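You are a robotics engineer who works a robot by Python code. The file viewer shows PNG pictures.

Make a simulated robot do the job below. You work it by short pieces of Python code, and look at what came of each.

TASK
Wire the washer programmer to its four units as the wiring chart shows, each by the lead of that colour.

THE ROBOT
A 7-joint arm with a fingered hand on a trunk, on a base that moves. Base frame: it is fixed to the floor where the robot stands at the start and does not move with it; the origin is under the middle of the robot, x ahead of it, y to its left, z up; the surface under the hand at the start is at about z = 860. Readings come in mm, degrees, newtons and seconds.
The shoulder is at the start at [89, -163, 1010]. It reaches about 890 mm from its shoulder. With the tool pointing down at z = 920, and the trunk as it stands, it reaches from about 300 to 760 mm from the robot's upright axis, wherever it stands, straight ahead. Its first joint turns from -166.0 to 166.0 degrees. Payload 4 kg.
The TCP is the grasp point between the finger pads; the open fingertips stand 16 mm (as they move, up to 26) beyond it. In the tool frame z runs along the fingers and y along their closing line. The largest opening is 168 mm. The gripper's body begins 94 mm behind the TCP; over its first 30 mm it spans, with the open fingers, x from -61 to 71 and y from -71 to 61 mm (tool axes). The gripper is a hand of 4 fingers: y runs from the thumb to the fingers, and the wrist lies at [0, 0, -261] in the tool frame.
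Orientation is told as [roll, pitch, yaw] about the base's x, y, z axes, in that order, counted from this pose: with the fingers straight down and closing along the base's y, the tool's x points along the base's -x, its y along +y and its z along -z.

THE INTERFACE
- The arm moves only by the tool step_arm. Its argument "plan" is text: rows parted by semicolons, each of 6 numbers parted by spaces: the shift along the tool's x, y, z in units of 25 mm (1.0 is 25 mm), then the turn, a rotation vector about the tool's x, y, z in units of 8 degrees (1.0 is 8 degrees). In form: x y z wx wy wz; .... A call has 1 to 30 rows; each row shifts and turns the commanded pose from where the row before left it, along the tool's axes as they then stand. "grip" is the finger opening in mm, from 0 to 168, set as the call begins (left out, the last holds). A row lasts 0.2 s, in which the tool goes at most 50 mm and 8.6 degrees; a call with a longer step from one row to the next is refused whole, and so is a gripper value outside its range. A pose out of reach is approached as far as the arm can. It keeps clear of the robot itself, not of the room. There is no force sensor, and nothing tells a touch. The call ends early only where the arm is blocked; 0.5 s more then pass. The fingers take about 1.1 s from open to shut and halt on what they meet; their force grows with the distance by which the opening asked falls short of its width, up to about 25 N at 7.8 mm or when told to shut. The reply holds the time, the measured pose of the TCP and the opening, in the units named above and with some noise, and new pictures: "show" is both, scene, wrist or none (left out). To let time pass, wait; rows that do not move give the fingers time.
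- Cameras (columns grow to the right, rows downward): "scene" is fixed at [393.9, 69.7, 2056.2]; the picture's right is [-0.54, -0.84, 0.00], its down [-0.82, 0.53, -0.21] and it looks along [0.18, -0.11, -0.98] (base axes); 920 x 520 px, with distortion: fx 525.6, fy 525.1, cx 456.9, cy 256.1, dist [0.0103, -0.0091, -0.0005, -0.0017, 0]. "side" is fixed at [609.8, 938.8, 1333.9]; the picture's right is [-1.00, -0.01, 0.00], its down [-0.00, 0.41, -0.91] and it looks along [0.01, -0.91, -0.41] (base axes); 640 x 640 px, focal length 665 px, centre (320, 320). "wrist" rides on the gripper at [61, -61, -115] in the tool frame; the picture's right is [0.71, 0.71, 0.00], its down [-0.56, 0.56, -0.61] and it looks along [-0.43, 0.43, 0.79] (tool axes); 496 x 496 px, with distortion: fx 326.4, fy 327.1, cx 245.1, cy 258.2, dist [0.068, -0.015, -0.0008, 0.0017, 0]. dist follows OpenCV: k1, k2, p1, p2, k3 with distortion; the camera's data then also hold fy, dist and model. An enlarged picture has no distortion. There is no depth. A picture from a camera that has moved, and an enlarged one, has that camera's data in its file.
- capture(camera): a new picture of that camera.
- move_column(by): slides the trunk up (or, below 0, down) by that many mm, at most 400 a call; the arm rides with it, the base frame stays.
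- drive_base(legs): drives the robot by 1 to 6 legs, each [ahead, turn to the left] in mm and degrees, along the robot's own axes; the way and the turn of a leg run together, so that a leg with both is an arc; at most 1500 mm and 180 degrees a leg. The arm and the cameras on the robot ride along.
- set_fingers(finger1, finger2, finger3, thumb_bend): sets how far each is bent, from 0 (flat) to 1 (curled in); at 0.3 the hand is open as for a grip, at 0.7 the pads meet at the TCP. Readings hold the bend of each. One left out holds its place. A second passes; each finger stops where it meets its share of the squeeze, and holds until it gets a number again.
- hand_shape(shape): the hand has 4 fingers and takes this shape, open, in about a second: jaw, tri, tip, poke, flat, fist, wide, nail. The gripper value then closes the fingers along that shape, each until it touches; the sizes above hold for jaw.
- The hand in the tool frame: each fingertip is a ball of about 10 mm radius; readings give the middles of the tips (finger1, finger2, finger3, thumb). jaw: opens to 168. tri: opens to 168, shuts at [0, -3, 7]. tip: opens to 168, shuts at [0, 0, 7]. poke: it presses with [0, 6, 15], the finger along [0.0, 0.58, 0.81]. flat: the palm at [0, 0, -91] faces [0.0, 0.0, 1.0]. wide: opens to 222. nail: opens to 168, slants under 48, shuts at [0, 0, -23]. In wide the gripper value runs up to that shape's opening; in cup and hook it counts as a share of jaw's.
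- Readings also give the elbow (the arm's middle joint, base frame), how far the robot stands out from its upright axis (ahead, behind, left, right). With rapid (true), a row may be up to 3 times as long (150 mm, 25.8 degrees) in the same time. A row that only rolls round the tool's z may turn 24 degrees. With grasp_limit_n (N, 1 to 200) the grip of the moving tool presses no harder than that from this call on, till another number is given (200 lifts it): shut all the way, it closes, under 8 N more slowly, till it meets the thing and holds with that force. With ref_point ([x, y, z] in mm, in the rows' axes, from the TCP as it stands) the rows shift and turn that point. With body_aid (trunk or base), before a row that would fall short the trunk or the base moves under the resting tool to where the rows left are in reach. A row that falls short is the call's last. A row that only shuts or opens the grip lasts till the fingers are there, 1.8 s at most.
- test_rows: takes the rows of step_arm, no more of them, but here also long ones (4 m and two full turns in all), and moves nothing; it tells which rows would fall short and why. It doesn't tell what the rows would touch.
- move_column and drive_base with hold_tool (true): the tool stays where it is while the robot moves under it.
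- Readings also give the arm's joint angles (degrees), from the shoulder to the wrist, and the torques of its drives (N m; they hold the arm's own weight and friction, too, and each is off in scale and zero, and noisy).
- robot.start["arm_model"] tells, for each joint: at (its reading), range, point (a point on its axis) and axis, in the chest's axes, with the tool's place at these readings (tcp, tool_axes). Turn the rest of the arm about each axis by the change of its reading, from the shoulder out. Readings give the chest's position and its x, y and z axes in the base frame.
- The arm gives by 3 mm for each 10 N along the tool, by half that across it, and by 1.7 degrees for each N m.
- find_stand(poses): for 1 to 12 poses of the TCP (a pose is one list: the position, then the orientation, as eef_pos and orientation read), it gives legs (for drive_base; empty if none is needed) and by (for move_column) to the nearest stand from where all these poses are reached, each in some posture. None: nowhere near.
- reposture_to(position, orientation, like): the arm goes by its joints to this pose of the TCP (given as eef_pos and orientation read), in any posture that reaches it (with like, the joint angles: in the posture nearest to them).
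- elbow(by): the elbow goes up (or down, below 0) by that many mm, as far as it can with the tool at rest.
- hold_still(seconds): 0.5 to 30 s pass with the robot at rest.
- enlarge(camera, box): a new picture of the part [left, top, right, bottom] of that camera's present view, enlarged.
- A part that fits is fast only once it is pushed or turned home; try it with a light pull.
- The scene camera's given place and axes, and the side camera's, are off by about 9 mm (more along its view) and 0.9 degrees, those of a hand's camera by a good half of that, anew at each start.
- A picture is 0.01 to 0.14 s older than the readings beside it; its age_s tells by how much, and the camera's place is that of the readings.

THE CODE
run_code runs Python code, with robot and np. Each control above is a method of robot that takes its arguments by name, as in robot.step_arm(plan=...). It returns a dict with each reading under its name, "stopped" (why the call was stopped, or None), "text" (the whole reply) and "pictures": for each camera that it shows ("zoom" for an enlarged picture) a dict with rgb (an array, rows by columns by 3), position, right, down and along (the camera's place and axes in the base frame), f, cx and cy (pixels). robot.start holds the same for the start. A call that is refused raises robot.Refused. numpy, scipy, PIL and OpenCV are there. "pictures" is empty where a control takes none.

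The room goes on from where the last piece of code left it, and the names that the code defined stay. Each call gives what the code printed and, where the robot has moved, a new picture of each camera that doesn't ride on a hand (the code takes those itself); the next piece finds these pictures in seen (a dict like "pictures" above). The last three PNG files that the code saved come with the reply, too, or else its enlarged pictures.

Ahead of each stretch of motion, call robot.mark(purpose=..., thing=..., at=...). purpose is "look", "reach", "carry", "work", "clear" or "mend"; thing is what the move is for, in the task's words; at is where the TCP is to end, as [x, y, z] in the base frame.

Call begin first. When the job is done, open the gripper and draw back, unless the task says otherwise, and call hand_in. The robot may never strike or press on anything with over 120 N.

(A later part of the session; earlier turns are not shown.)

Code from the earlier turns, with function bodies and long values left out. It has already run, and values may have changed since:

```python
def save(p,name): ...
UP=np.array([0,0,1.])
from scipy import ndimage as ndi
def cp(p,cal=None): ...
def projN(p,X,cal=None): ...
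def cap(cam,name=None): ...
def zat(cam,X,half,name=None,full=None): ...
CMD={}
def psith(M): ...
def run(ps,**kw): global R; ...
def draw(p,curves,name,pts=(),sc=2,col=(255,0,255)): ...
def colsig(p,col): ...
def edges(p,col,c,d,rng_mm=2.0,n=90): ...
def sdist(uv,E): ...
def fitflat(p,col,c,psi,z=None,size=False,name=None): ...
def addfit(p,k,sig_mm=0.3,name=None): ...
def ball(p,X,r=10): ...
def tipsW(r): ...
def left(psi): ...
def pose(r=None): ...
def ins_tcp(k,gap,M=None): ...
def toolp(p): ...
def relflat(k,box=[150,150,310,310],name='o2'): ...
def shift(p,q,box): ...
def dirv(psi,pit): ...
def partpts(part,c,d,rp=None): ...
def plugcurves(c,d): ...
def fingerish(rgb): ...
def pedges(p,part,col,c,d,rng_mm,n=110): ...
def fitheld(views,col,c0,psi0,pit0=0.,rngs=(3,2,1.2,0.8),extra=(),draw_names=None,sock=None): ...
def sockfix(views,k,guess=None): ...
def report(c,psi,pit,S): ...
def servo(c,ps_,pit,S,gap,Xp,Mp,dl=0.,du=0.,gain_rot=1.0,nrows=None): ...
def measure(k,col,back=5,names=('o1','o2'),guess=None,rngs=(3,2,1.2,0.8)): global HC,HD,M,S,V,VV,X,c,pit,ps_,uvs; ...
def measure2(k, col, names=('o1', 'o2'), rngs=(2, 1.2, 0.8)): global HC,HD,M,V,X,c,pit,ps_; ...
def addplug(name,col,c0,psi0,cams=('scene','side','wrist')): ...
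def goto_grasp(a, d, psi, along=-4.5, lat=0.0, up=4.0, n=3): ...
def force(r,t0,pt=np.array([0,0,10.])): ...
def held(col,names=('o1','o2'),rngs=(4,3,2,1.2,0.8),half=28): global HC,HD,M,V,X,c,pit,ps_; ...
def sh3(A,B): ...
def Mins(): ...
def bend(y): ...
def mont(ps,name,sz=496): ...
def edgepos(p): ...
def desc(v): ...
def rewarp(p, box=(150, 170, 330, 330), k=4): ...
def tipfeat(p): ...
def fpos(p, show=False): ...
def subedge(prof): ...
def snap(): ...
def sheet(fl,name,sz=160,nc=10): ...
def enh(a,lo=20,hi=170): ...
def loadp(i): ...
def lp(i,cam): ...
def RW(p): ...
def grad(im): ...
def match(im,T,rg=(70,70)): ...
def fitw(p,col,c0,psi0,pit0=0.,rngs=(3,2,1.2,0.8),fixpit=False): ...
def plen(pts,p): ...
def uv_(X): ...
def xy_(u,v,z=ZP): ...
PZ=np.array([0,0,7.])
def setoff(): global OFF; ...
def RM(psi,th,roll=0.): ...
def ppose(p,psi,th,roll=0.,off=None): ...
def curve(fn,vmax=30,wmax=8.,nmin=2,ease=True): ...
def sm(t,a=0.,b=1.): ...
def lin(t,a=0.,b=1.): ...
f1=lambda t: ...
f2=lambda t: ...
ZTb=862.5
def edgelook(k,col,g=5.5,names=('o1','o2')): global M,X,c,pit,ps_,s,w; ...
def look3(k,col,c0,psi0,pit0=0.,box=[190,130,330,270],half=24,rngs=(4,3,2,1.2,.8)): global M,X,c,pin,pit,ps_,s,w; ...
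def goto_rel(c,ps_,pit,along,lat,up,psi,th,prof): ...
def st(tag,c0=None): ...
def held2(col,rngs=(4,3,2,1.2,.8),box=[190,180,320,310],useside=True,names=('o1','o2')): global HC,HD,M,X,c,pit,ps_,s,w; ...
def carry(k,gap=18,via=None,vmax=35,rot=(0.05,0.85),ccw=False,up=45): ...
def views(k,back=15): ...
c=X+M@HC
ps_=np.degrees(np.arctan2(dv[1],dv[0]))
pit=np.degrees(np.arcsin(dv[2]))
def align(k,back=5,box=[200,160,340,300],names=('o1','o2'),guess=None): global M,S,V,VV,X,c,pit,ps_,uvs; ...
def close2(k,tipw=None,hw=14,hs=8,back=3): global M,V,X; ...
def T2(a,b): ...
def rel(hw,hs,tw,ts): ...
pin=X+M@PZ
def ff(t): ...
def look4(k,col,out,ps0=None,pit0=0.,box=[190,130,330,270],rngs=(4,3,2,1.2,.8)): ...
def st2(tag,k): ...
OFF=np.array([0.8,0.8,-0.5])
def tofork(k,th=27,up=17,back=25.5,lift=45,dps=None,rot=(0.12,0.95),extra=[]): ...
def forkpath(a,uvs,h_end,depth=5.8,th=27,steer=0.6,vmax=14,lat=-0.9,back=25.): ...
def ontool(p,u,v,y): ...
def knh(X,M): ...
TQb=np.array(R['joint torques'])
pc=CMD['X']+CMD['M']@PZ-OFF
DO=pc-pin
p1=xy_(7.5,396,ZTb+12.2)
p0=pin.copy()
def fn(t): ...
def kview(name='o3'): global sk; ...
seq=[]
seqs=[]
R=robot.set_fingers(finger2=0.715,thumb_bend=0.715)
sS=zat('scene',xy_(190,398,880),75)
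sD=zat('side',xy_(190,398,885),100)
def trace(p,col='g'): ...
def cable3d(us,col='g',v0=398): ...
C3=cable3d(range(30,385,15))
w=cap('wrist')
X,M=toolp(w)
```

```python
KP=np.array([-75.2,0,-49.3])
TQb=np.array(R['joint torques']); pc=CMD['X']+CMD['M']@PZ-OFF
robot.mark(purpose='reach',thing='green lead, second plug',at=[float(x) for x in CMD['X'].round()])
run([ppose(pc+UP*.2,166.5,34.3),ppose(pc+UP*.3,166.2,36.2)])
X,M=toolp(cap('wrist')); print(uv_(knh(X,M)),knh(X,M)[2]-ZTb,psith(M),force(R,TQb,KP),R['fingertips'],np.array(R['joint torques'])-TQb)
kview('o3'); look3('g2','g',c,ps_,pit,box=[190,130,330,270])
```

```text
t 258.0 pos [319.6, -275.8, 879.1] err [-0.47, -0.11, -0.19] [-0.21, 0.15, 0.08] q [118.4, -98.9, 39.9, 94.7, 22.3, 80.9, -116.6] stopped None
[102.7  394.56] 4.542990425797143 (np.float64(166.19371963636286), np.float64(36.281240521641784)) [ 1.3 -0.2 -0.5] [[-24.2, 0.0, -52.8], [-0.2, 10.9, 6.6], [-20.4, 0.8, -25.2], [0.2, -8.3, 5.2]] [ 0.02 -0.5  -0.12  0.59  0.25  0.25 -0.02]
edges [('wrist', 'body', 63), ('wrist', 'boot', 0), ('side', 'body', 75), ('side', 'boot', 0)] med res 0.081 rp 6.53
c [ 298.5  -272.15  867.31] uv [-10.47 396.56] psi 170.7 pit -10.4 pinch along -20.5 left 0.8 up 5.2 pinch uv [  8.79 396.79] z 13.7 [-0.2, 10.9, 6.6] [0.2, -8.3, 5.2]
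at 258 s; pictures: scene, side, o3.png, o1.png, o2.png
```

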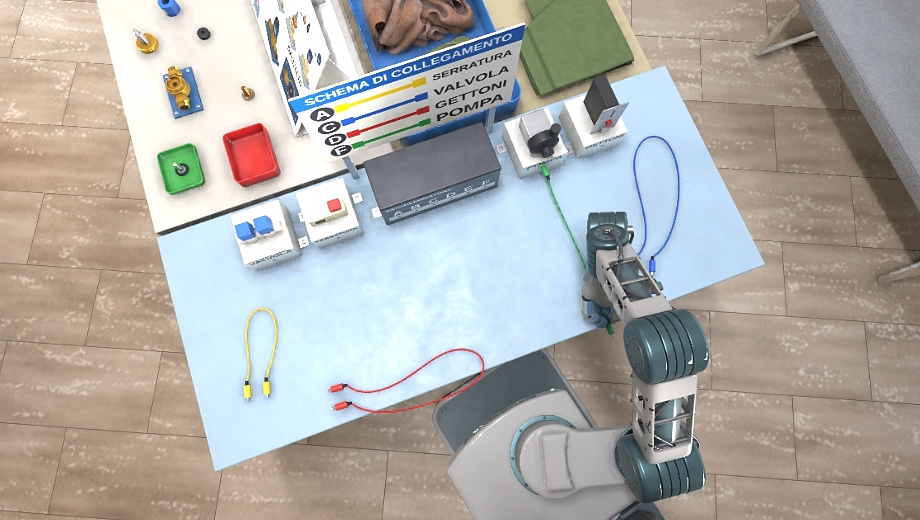

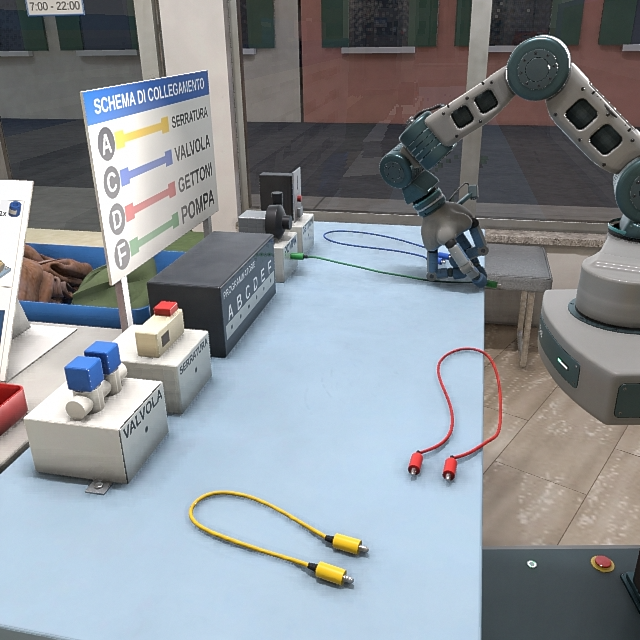

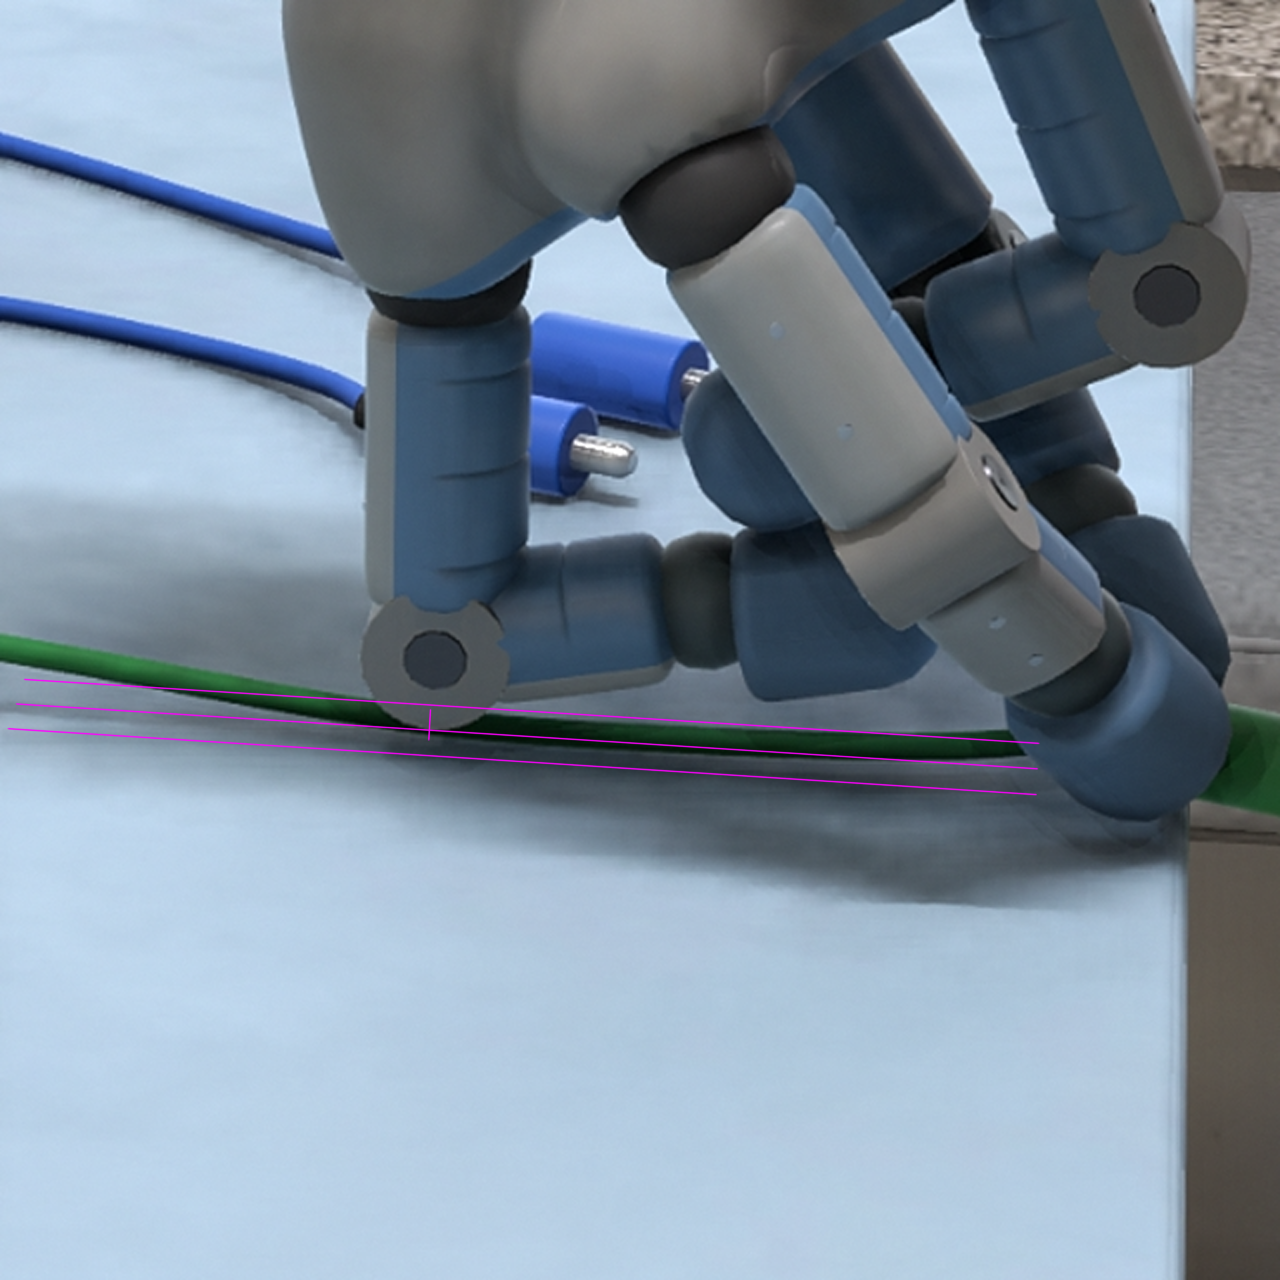

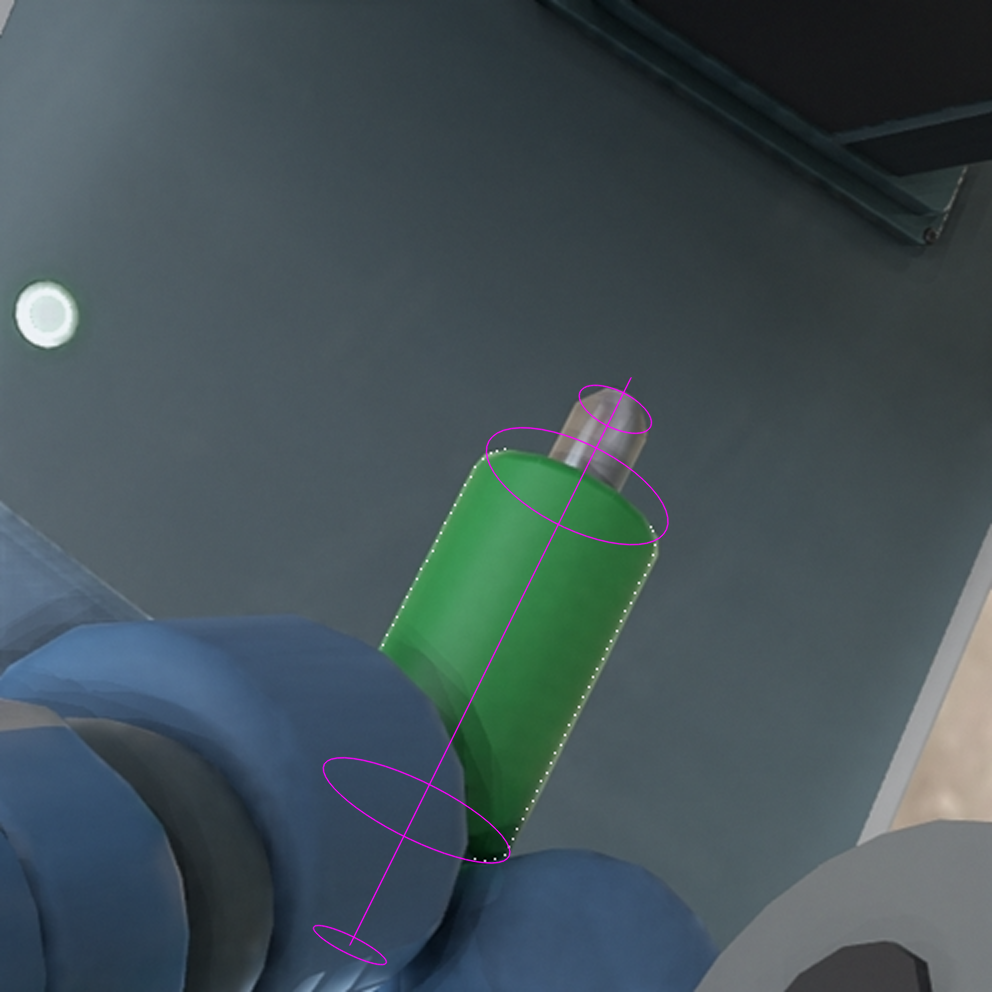

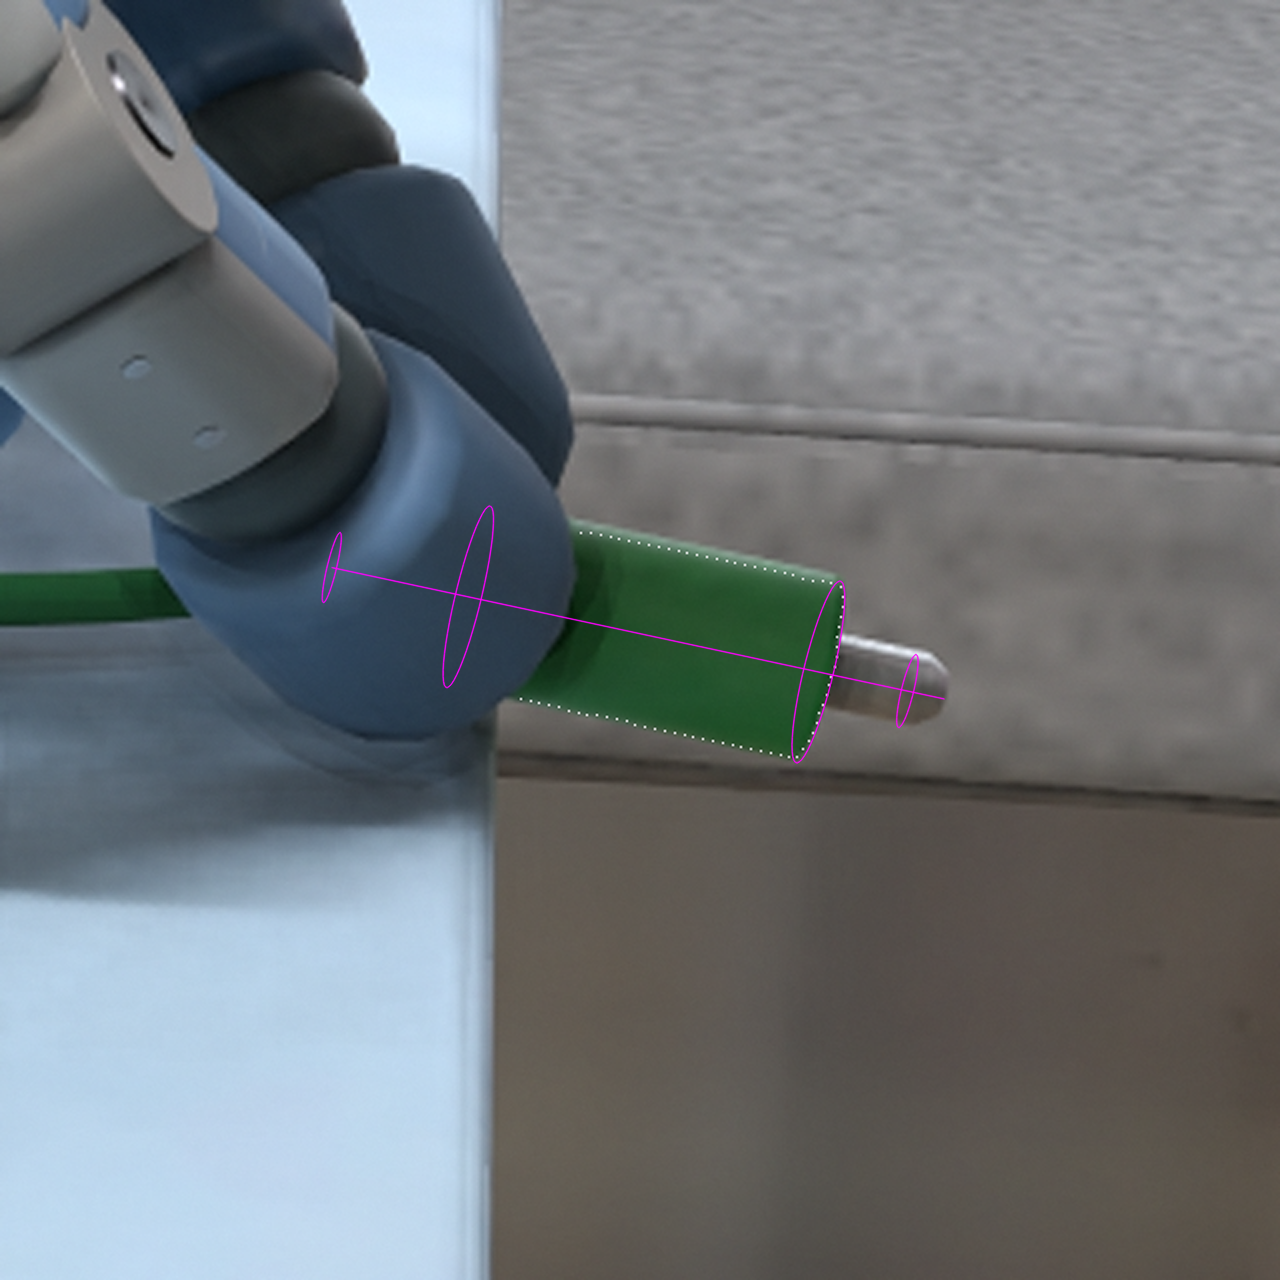

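```python
TQb=np.array(R['joint torques']); pc=CMD['X']+CMD['M']@PZ-OFF
run([ppose(pc-UP*.6,166.2,36.6),ppose(pc-UP*1.2,166.2,36.9)])
X,M=toolp(cap('wrist')); print(uv_(knh(X,M)),knh(X,M)[2]-ZTb,(X+M@PZ)[2]-ZTb,psith(M),force(R,TQb,KP),R['fingertips'],np.array(R['joint torques'])-TQb)
sk=zat('side',xy_(100,396,868),18); save(sk,'o3.png')
```

```text
t 258.7 pos [319.7, -276.2, 878.5] err [-0.44, -0.5, 0.46] [-0.1, -0.39, 0.1] q [118.0, -98.4, 40.2, 94.6, 22.5, 81.0, -117.0] stopped None
[102.18 394.95] 2.9538590676290823 12.677661072042724 (np.float64(166.27927428086423), np.float64(36.65266310618992)) [-0.4  1.   2.2] [[-24.2, 0.0, -52.8], [-0.2, 10.9, 6.6], [-20.4, 0.8, -25.2], [0.2, -8.3, 5.2]] [ 0.11  0.9   0.62  0.17  0.06 -0.32  0.02]
at 259 s; pictures: scene, side, o3.png
```

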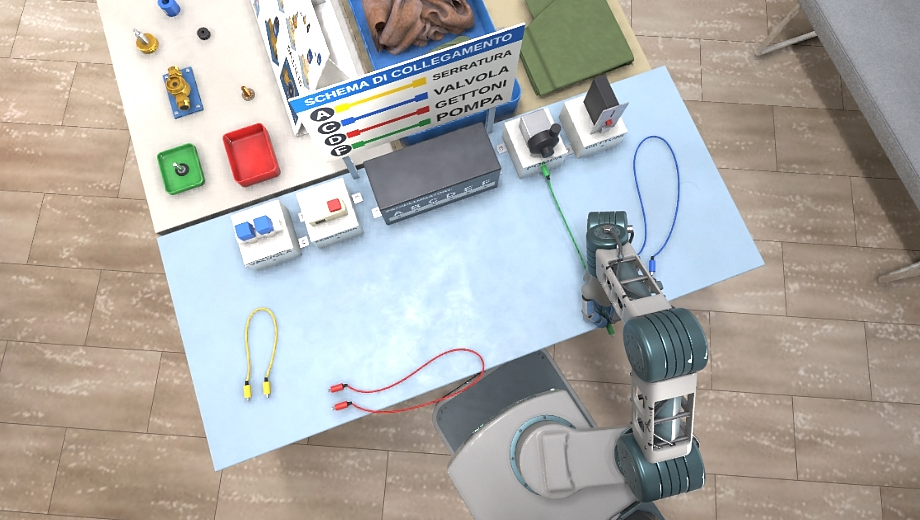

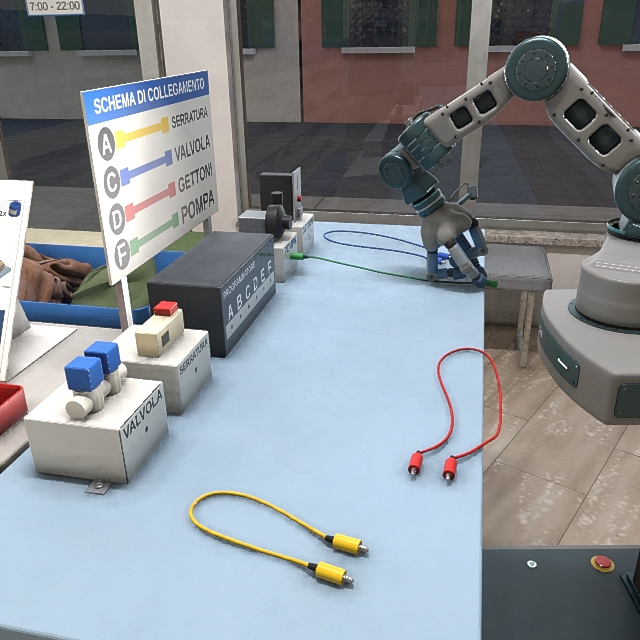

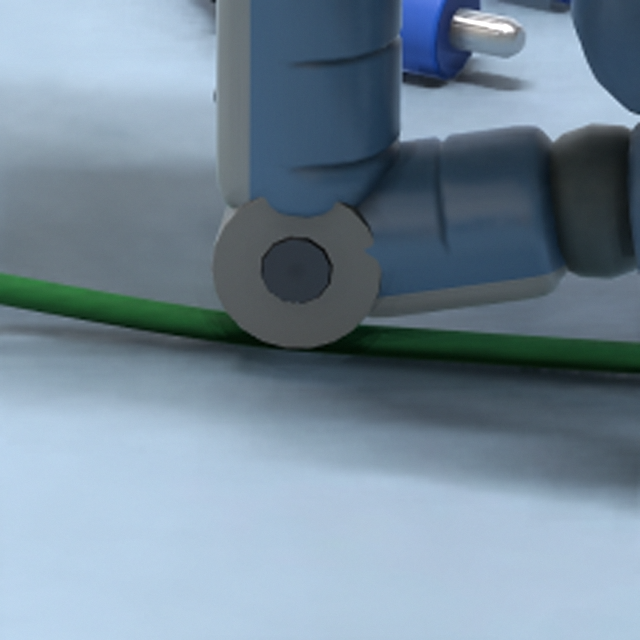

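```python
pc=CMD['X']+CMD['M']@PZ-OFF
run([ppose(pc,166.2,37.5)])
X,M=toolp(cap('wrist')); print(uv_(knh(X,M)),knh(X,M)[2]-ZTb,(X+M@PZ)[2]-ZTb,psith(M),force(R,TQb,KP),R['fingertips'],np.array(R['joint torques'])-TQb)
F=force(R,TQb,KP)
if F[2]>2.8:
    R=robot.set_fingers(finger2=bend(21),thumb_bend=bend(20))
    look3('g2','g',c,ps_,pit,box=[190,130,330,270],rngs=(5,4,3,2,1.2,.8))
```

```text
t 259.2 pos [319.7, -276.0, 878.7] err [-0.49, -0.28, 0.7] [-0.18, -0.06, 0.22] q [117.1, -97.8, 40.4, 94.7, 23.4, 81.4, -117.5] stopped None
[101.69 394.58] 1.9587129091324869 12.776982462064552 (np.float64(166.33209758347454), np.float64(37.32024200104597)) [ 0.4 -0.3  1.8] [[-24.2, 0.0, -52.8], [-0.2, 10.9, 6.6], [-20.4, 0.8, -25.2], [0.2, -8.3, 5.2]] [ 0.04  0.69  1.13  0.23 -0.25  0.08 -0.04]
at 259 s; pictures: scene, side
```

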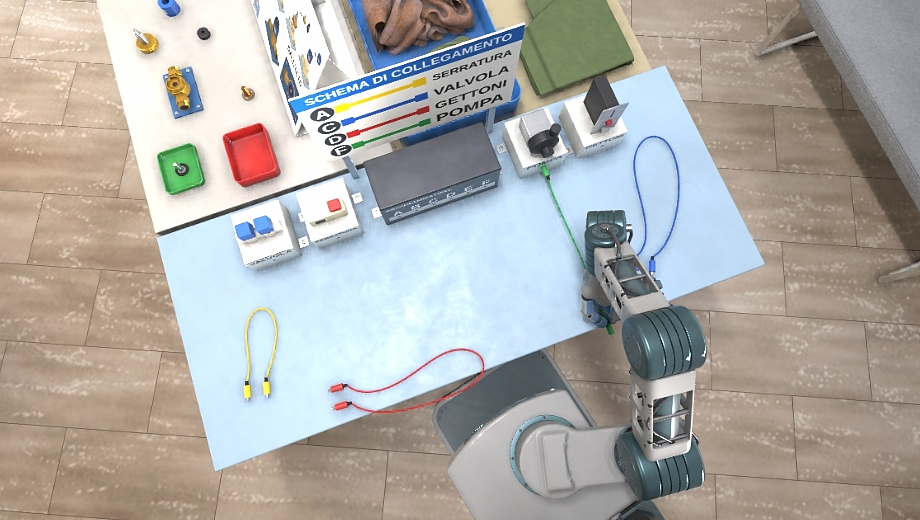

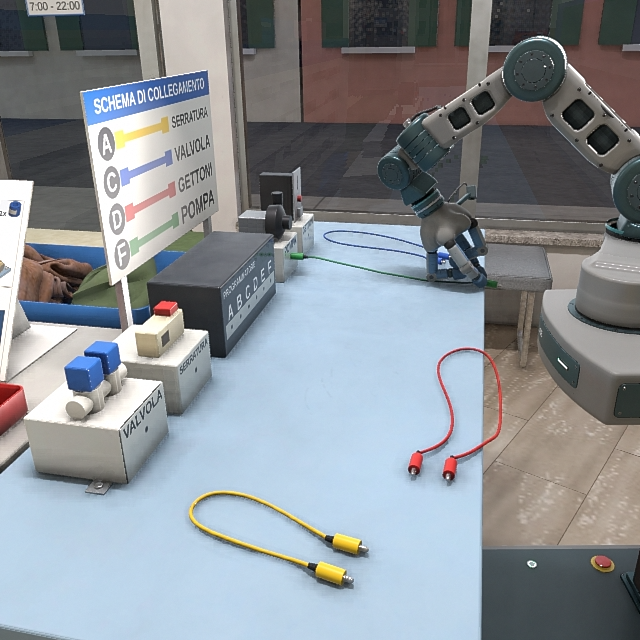

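```python
sk0=zat('side',xy_(100,396,868),18)
pc=CMD['X']+CMD['M']@PZ-OFF
run([ppose(pc,166.2,38.5)])
X,M=toolp(cap('wrist')); print(uv_(knh(X,M)),knh(X,M)[2]-ZTb,(X+M@PZ)[2]-ZTb,psith(M),force(R,TQb,KP),R['fingertips'],np.array(R['joint torques'])-TQb)
sk1=zat('side',xy_(100,396,868),18); mont([sk,sk0,sk1],'o3',640)
sS=zat('scene',xy_(190,398,880),75); sD=zat('side',xy_(190,398,885),100); print(cable3d([30,45,120,135,150,180,240]))
```

```text
t 259.6 pos [319.0, -275.8, 879.3] err [-1.29, -0.06, 1.38] [-0.4, -0.62, 0.28] q [116.4, -97.3, 40.6, 94.6, 23.9, 81.7, -117.8] stopped None
[102.29 394.46] 1.3773777127762514 12.867673725959776 (np.float64(166.40246651306023), np.float64(37.730102352808224)) [-1.7  0.5  6.3] [[-24.2, 0.0, -52.8], [-0.2, 10.9, 6.6], [-20.4, 0.8, -25.2], [0.2, -8.3, 5.2]] [ 0.24 -0.06  1.37  0.44 -0.35 -0.82  0.05]
[(30, np.float64(396.9), np.float64(4.3)), (45, None, None), (120, None, None), (135, None, None), (150, np.float64(393.9), np.float64(7.2)), (180, np.float64(395.2), np.float64(11.1)), (240, np.float64(399.7), np.float64(22.5))]
at 260 s; pictures: scene, side, o3.png
```

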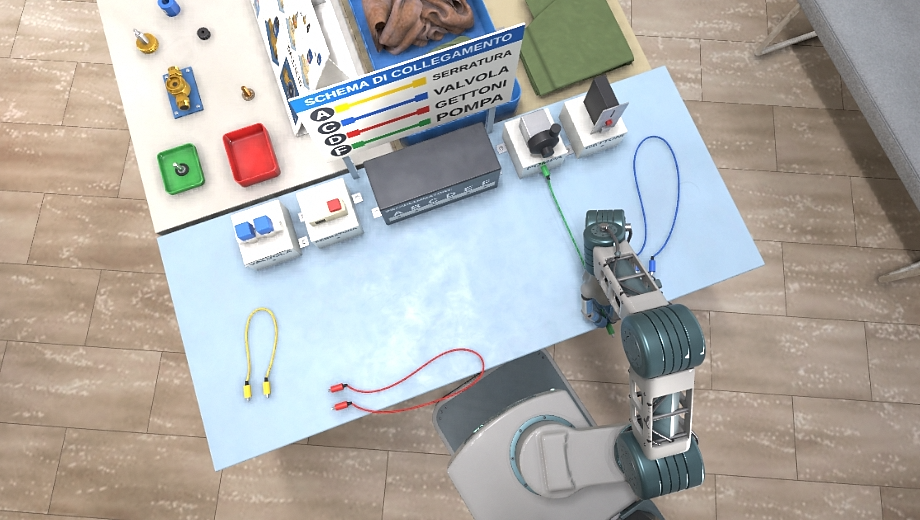

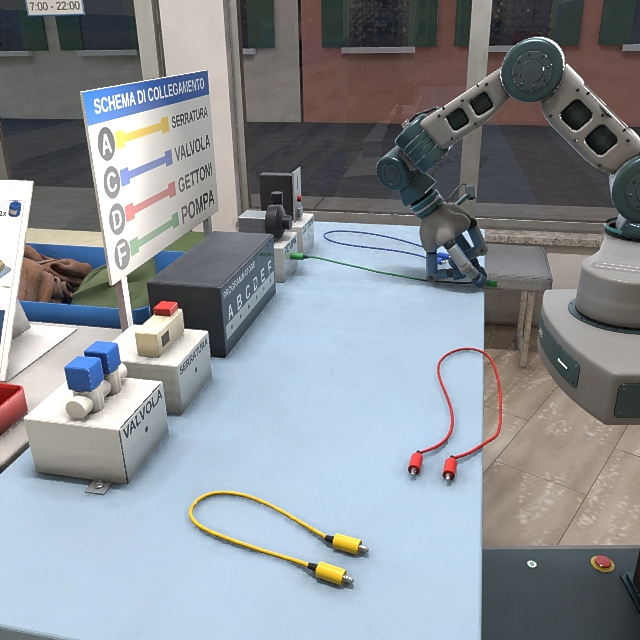

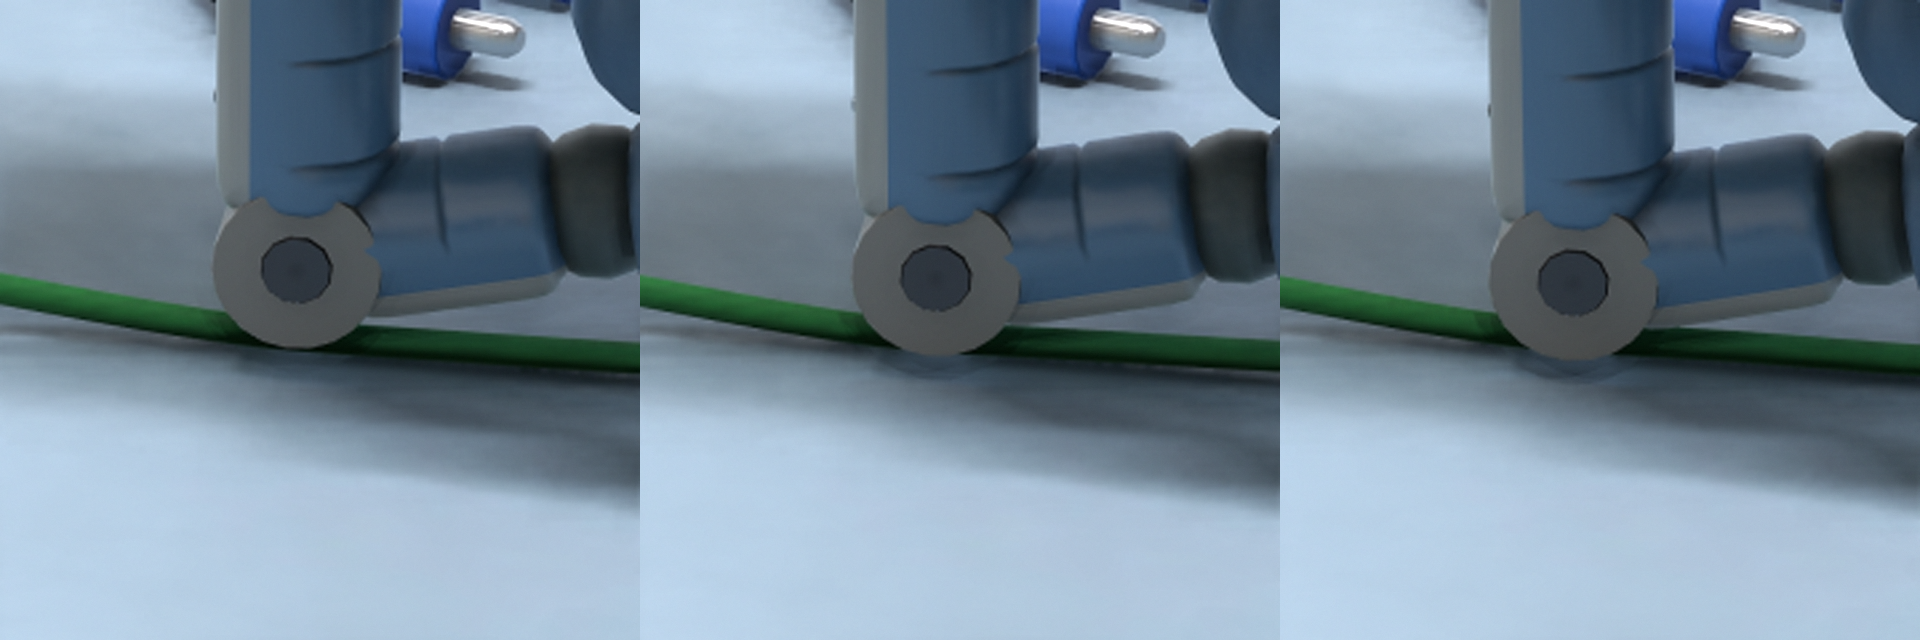

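```python
R=robot.set_fingers(finger2=bend(21),thumb_bend=bend(20))
look3('g2','g',c,ps_,pit,box=[190,130,330,270],rngs=(5,4,3,2,1.2,.8)); print(force(R,TQb,KP))
```

```text
edges [('wrist', 'body', 88), ('wrist', 'boot', 29), ('side', 'body', 69), ('side', 'boot', 0)] med res 0.091 rp 6.68
c [ 299.16 -276.35  866.55] uv [ -8.92 392.6 ] psi 172.1 pit -12.2 pinch along -19.2 left -1.4 up 5.2 pinch uv [  8.6  395.36] z 13.2 [-0.4, 18.8, 7.0] [0.1, -19.8, 7.3]
[-0.8  0.2  4.2]
at 261 s; pictures: scene, side, o1.png, o2.png
```

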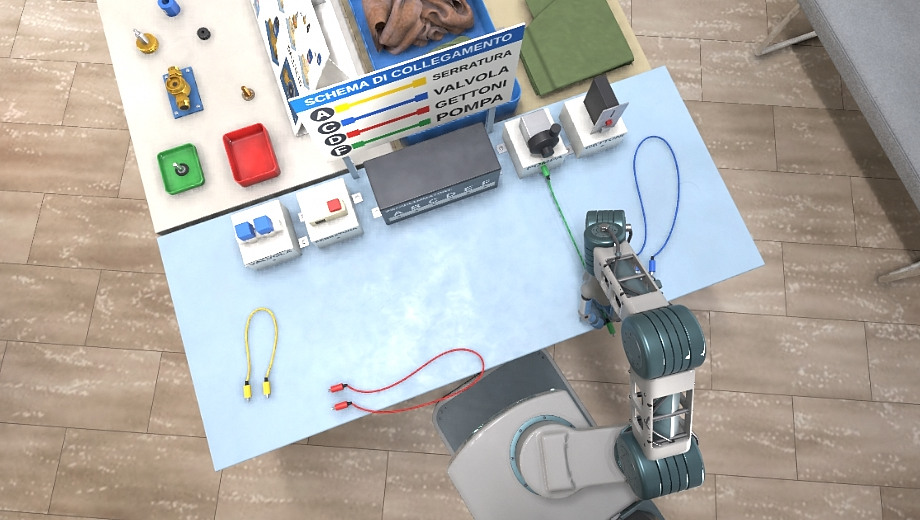

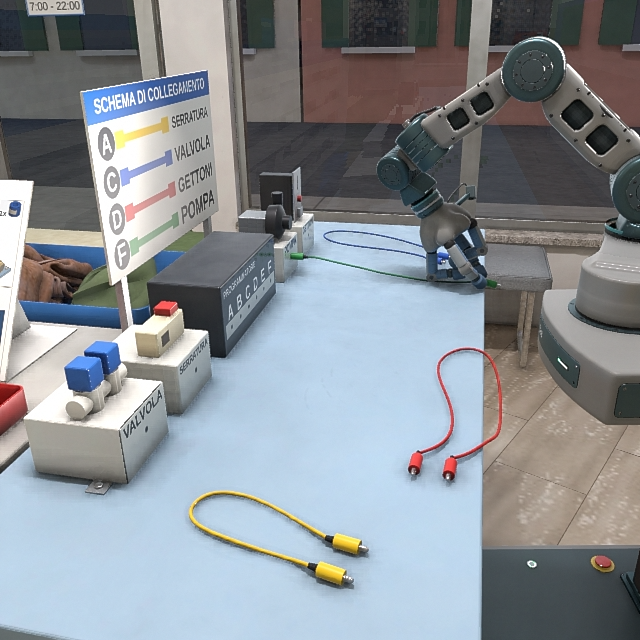

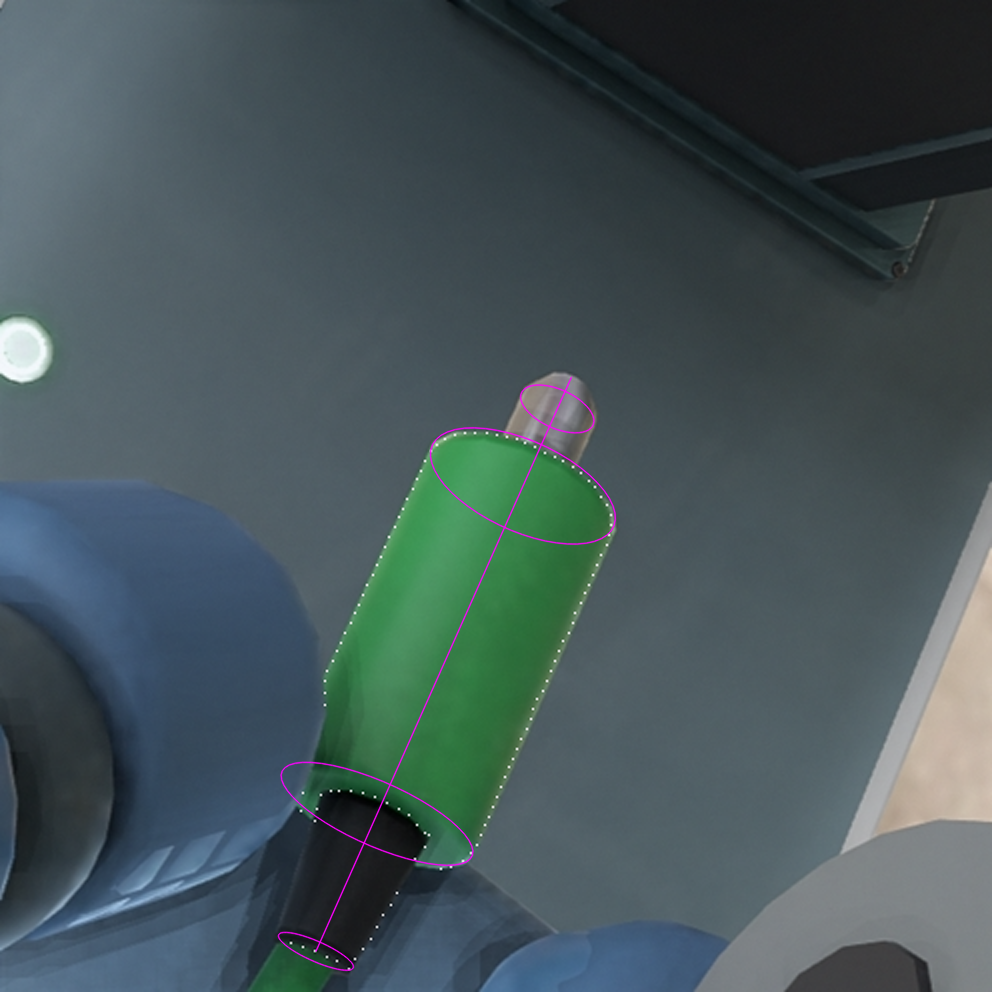

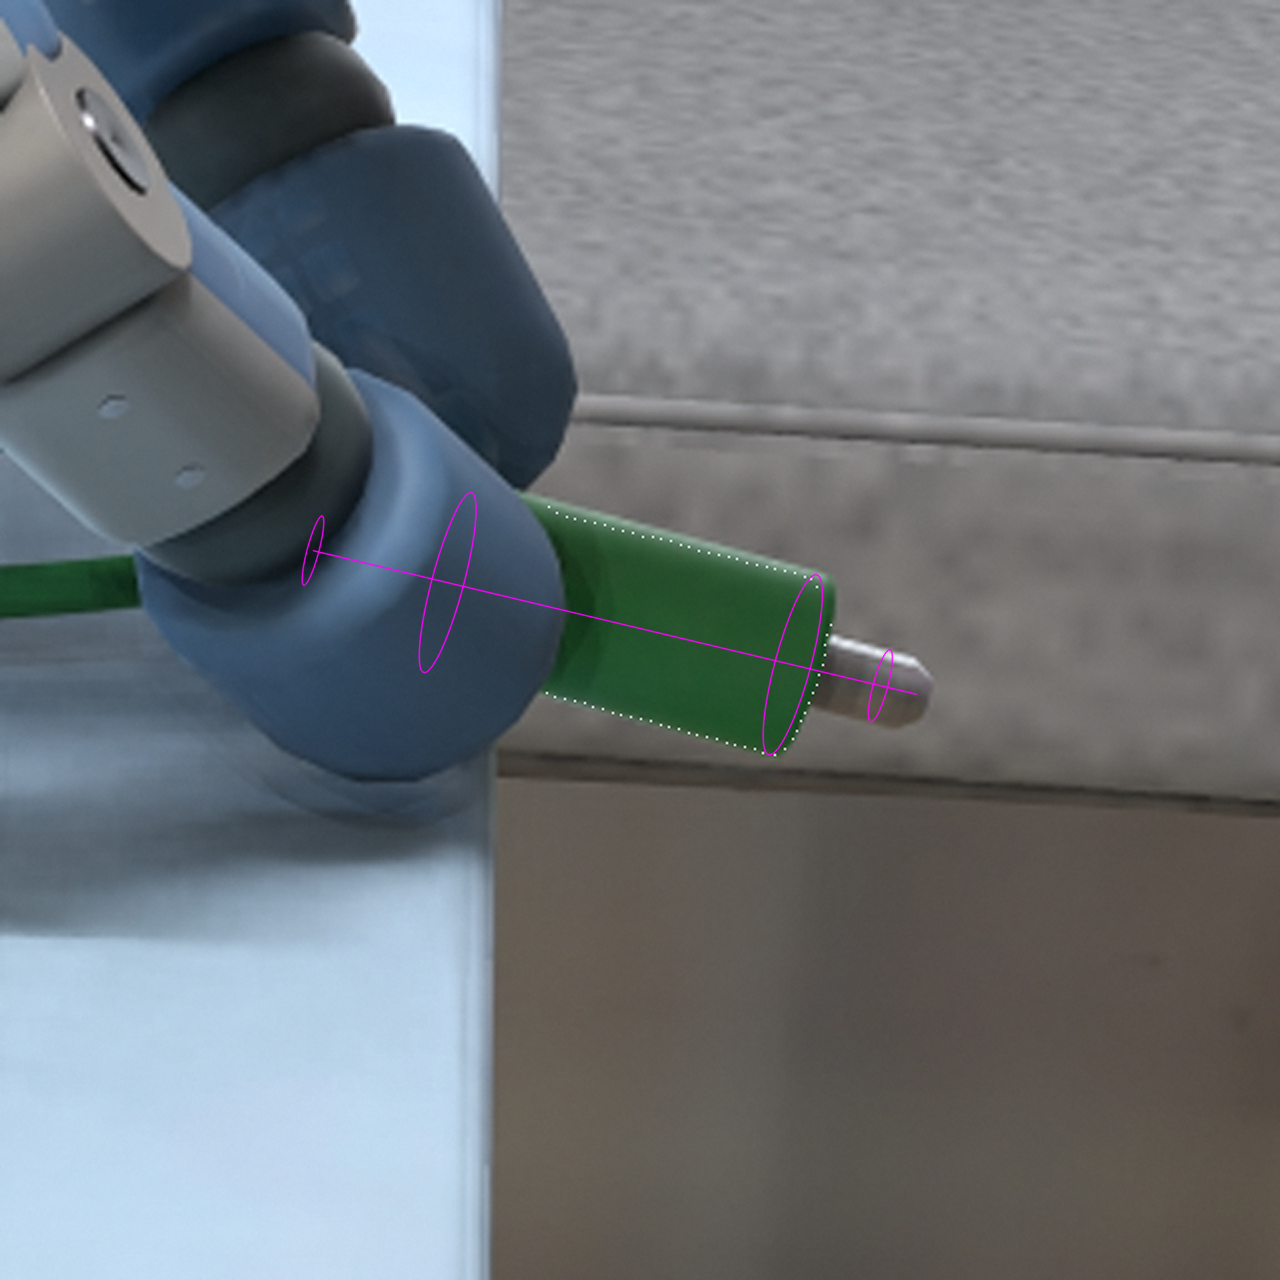

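```python
from scipy.optimize import brentq
KZ=(CMD['X']+CMD['M']@KP)[2]
def kpose(p,psi,kz=None):
    kz=KZ if kz is None else kz
    def g(th):
        X_,M_=ppose(p,psi,th); return (X_+M_@KP)[2]-kz
    return ppose(p,psi,brentq(g,15,55))
pc=CMD['X']+CMD['M']@PZ-OFF; DO=pc-pin; print(DO)
want=c+dirv(ps_,pit)*3.5-left(ps_)*(-0.4); print(uv_(want),want[2]-ZTb)
p1=want.copy(); p1[2]=ZTb+10.5
def fn(t):
    p=pin+(p1-pin)*t; p[2]=pin[2]+(p1[2]-pin[2])*sm(t,.6,1); return kpose(p+DO,166.2+1.4*t)
robot.mark(purpose='reach',thing='green lead, second plug',at=[float(x) for x in fn(1)[0].round()])
run(curve(fn,vmax=6))
look3('g2','g',c,ps_,pit,box=[170,160,310,300],rngs=(5,4,3,2,1.2,.8)); print(force(R,TQb,KP),uv_(knh(X,M)),knh(X,M)[2]-ZTb,psith(M))
```

```text
[-1.59  1.75 -2.73]
[-12.29 391.93] 3.3095421084650525
t 262.3 pos [301.8, -276.1, 877.9] err [2.78, -1.65, 2.53] [-0.2, -0.54, 0.06] q [120.0, -100.1, 37.8, 99.2, 22.1, 78.2, -117.7] stopped None
edges [('wrist', 'body', 81), ('wrist', 'boot', 22), ('side', 'body', 10), ('side', 'boot', 7)] med res 0.058 rp 6.66
c [ 296.35 -277.62  865.75] uv [-11.39 390.76] psi 171.6 pit -14.8 pinch along -2.6 left -1.4 up 6.0 pinch uv [-10.5  392.27] z 9.8 [-0.7, 21.8, 6.8] [0.1, -19.8, 7.3]
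[ 4.4 -0.4  1.3] [ 83.43 392.34] 0.8269252078789577 (np.float64(167.59696763296273), np.float64(36.173661394177905))
at 262 s; pictures: scene, side, o1.png, o2.png
```

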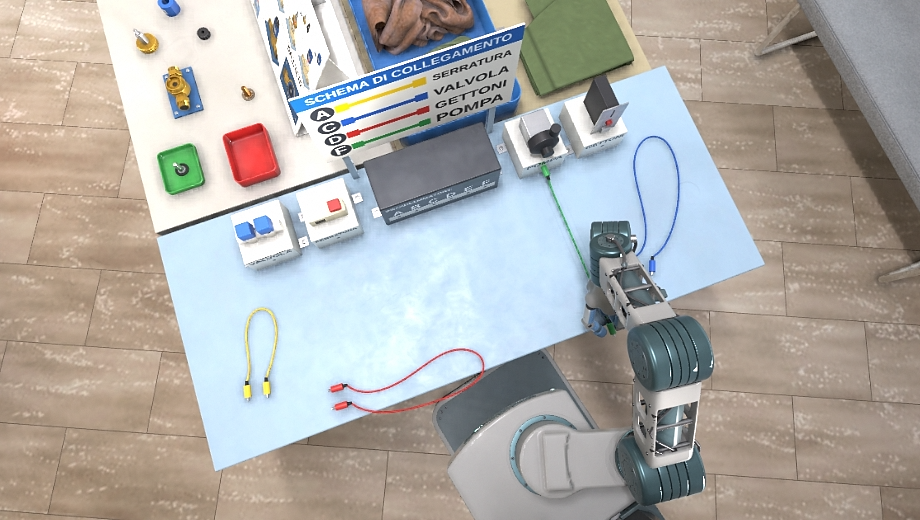

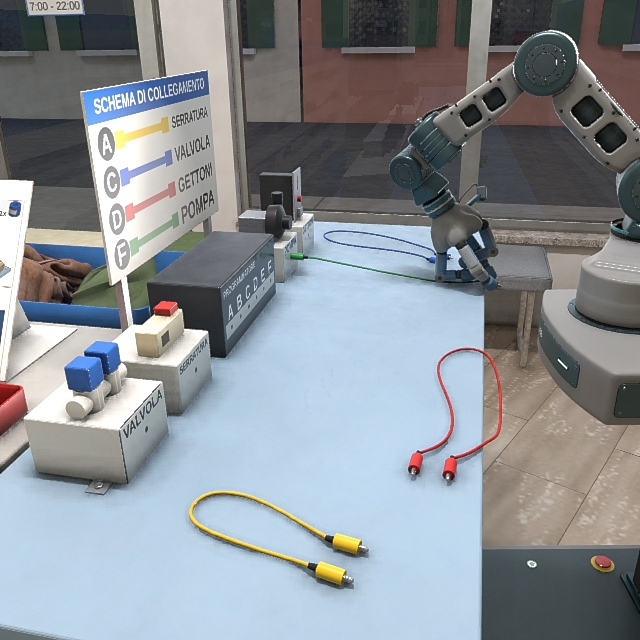

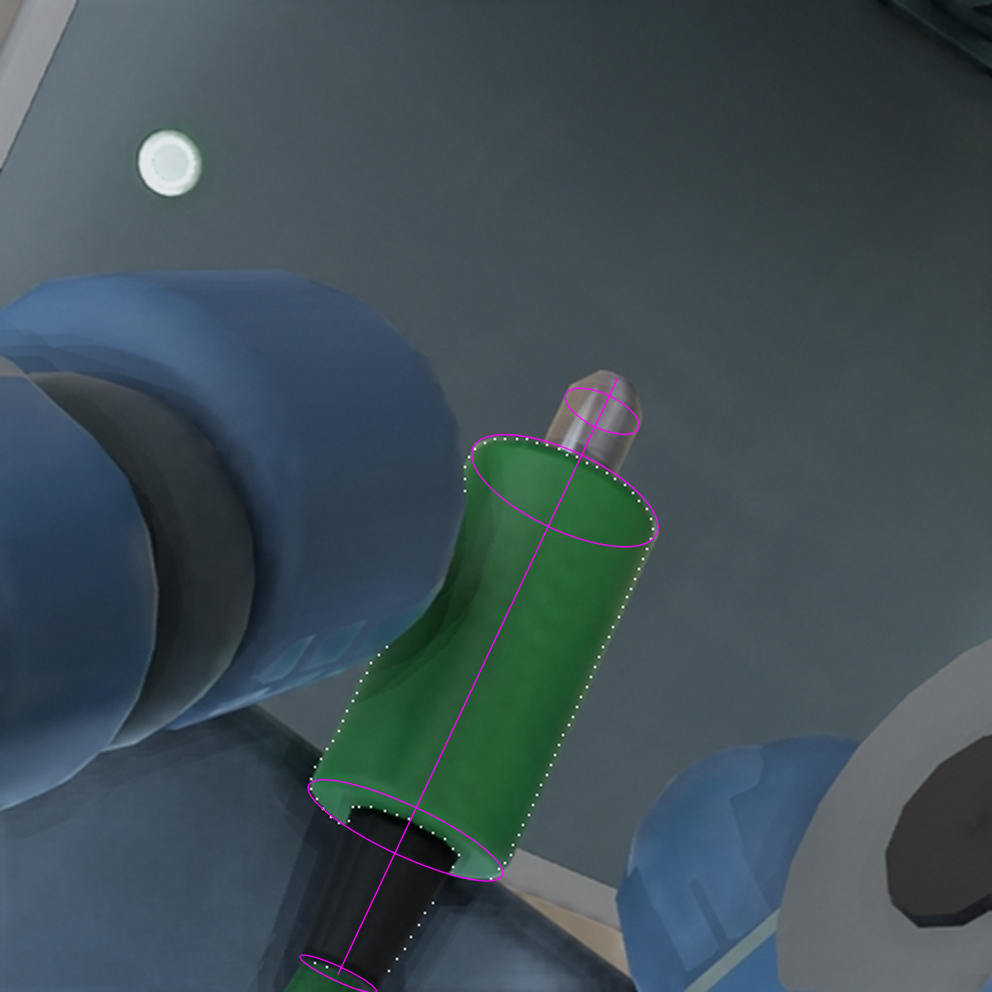

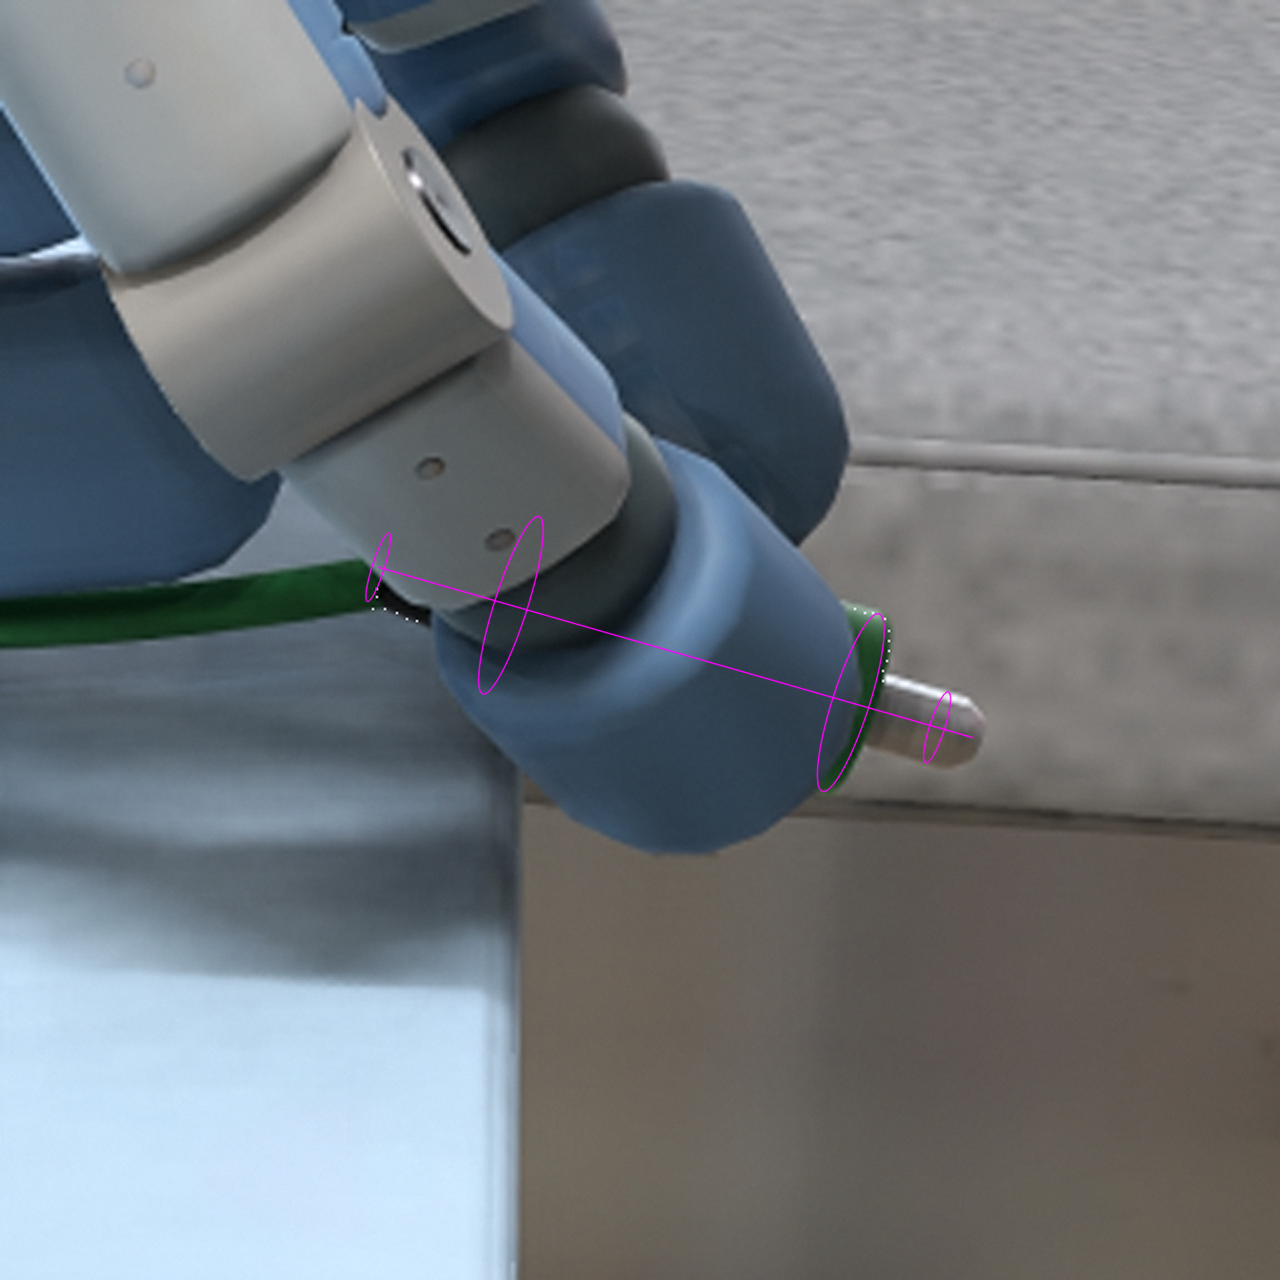

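```python
pc=CMD['X']+CMD['M']@PZ-OFF; DO=pc-pin; print(DO)
want=c+dirv(ps_,pit)*2.0+left(ps_)*0.2+UP*0.3; print(uv_(want),want[2]-ZTb)
p0=pin.copy()
def fn(t):
    p=p0+(want-p0)*min(1,t*1.6); p[2]=p0[2]+(want[2]-p0[2])*t; return kpose(p+DO,167.6+.6*t,KZ+0.2)
run([fn(.35),fn(.75),fn(1)])
look3('g2','g',c,ps_,pit,box=[170,160,310,300],rngs=(4,3,2,1.2,.8)); print(force(R,TQb,KP),uv_(knh(X,M)),knh(X,M)[2]-ZTb,psith(M))
```

```text
[-3.41  1.81 -2.  ]
[-13.31 390.42] 3.036980041469178
t 263.4 pos [296.5, -276.7, 870.3] err [1.03, -1.19, 1.37] [-0.13, -0.62, 0.2] q [124.3, -102.9, 35.7, 101.6, 18.3, 73.5, -115.7] stopped None
edges [('wrist', 'body', 110), ('wrist', 'boot', 14), ('side', 'body', 0), ('side', 'boot', 6)] med res 0.097 rp 6.51
c [ 297.13 -276.91  868.86] uv [-10.78 391.62] psi 175.1 pit -7.3 pinch along 2.9 left -1.1 up -2.5 pinch uv [-13.42 392.37] z 3.5 [-0.7, 21.8, 6.8] [0.1, -19.8, 7.3]
[2.9 0.  1.9] [ 80.17 393.57] 1.509071289562712 (np.float64(168.2832652440683), np.float64(31.922638015105655))
at 263 s; pictures: scene, side, o1.png, o2.png
```

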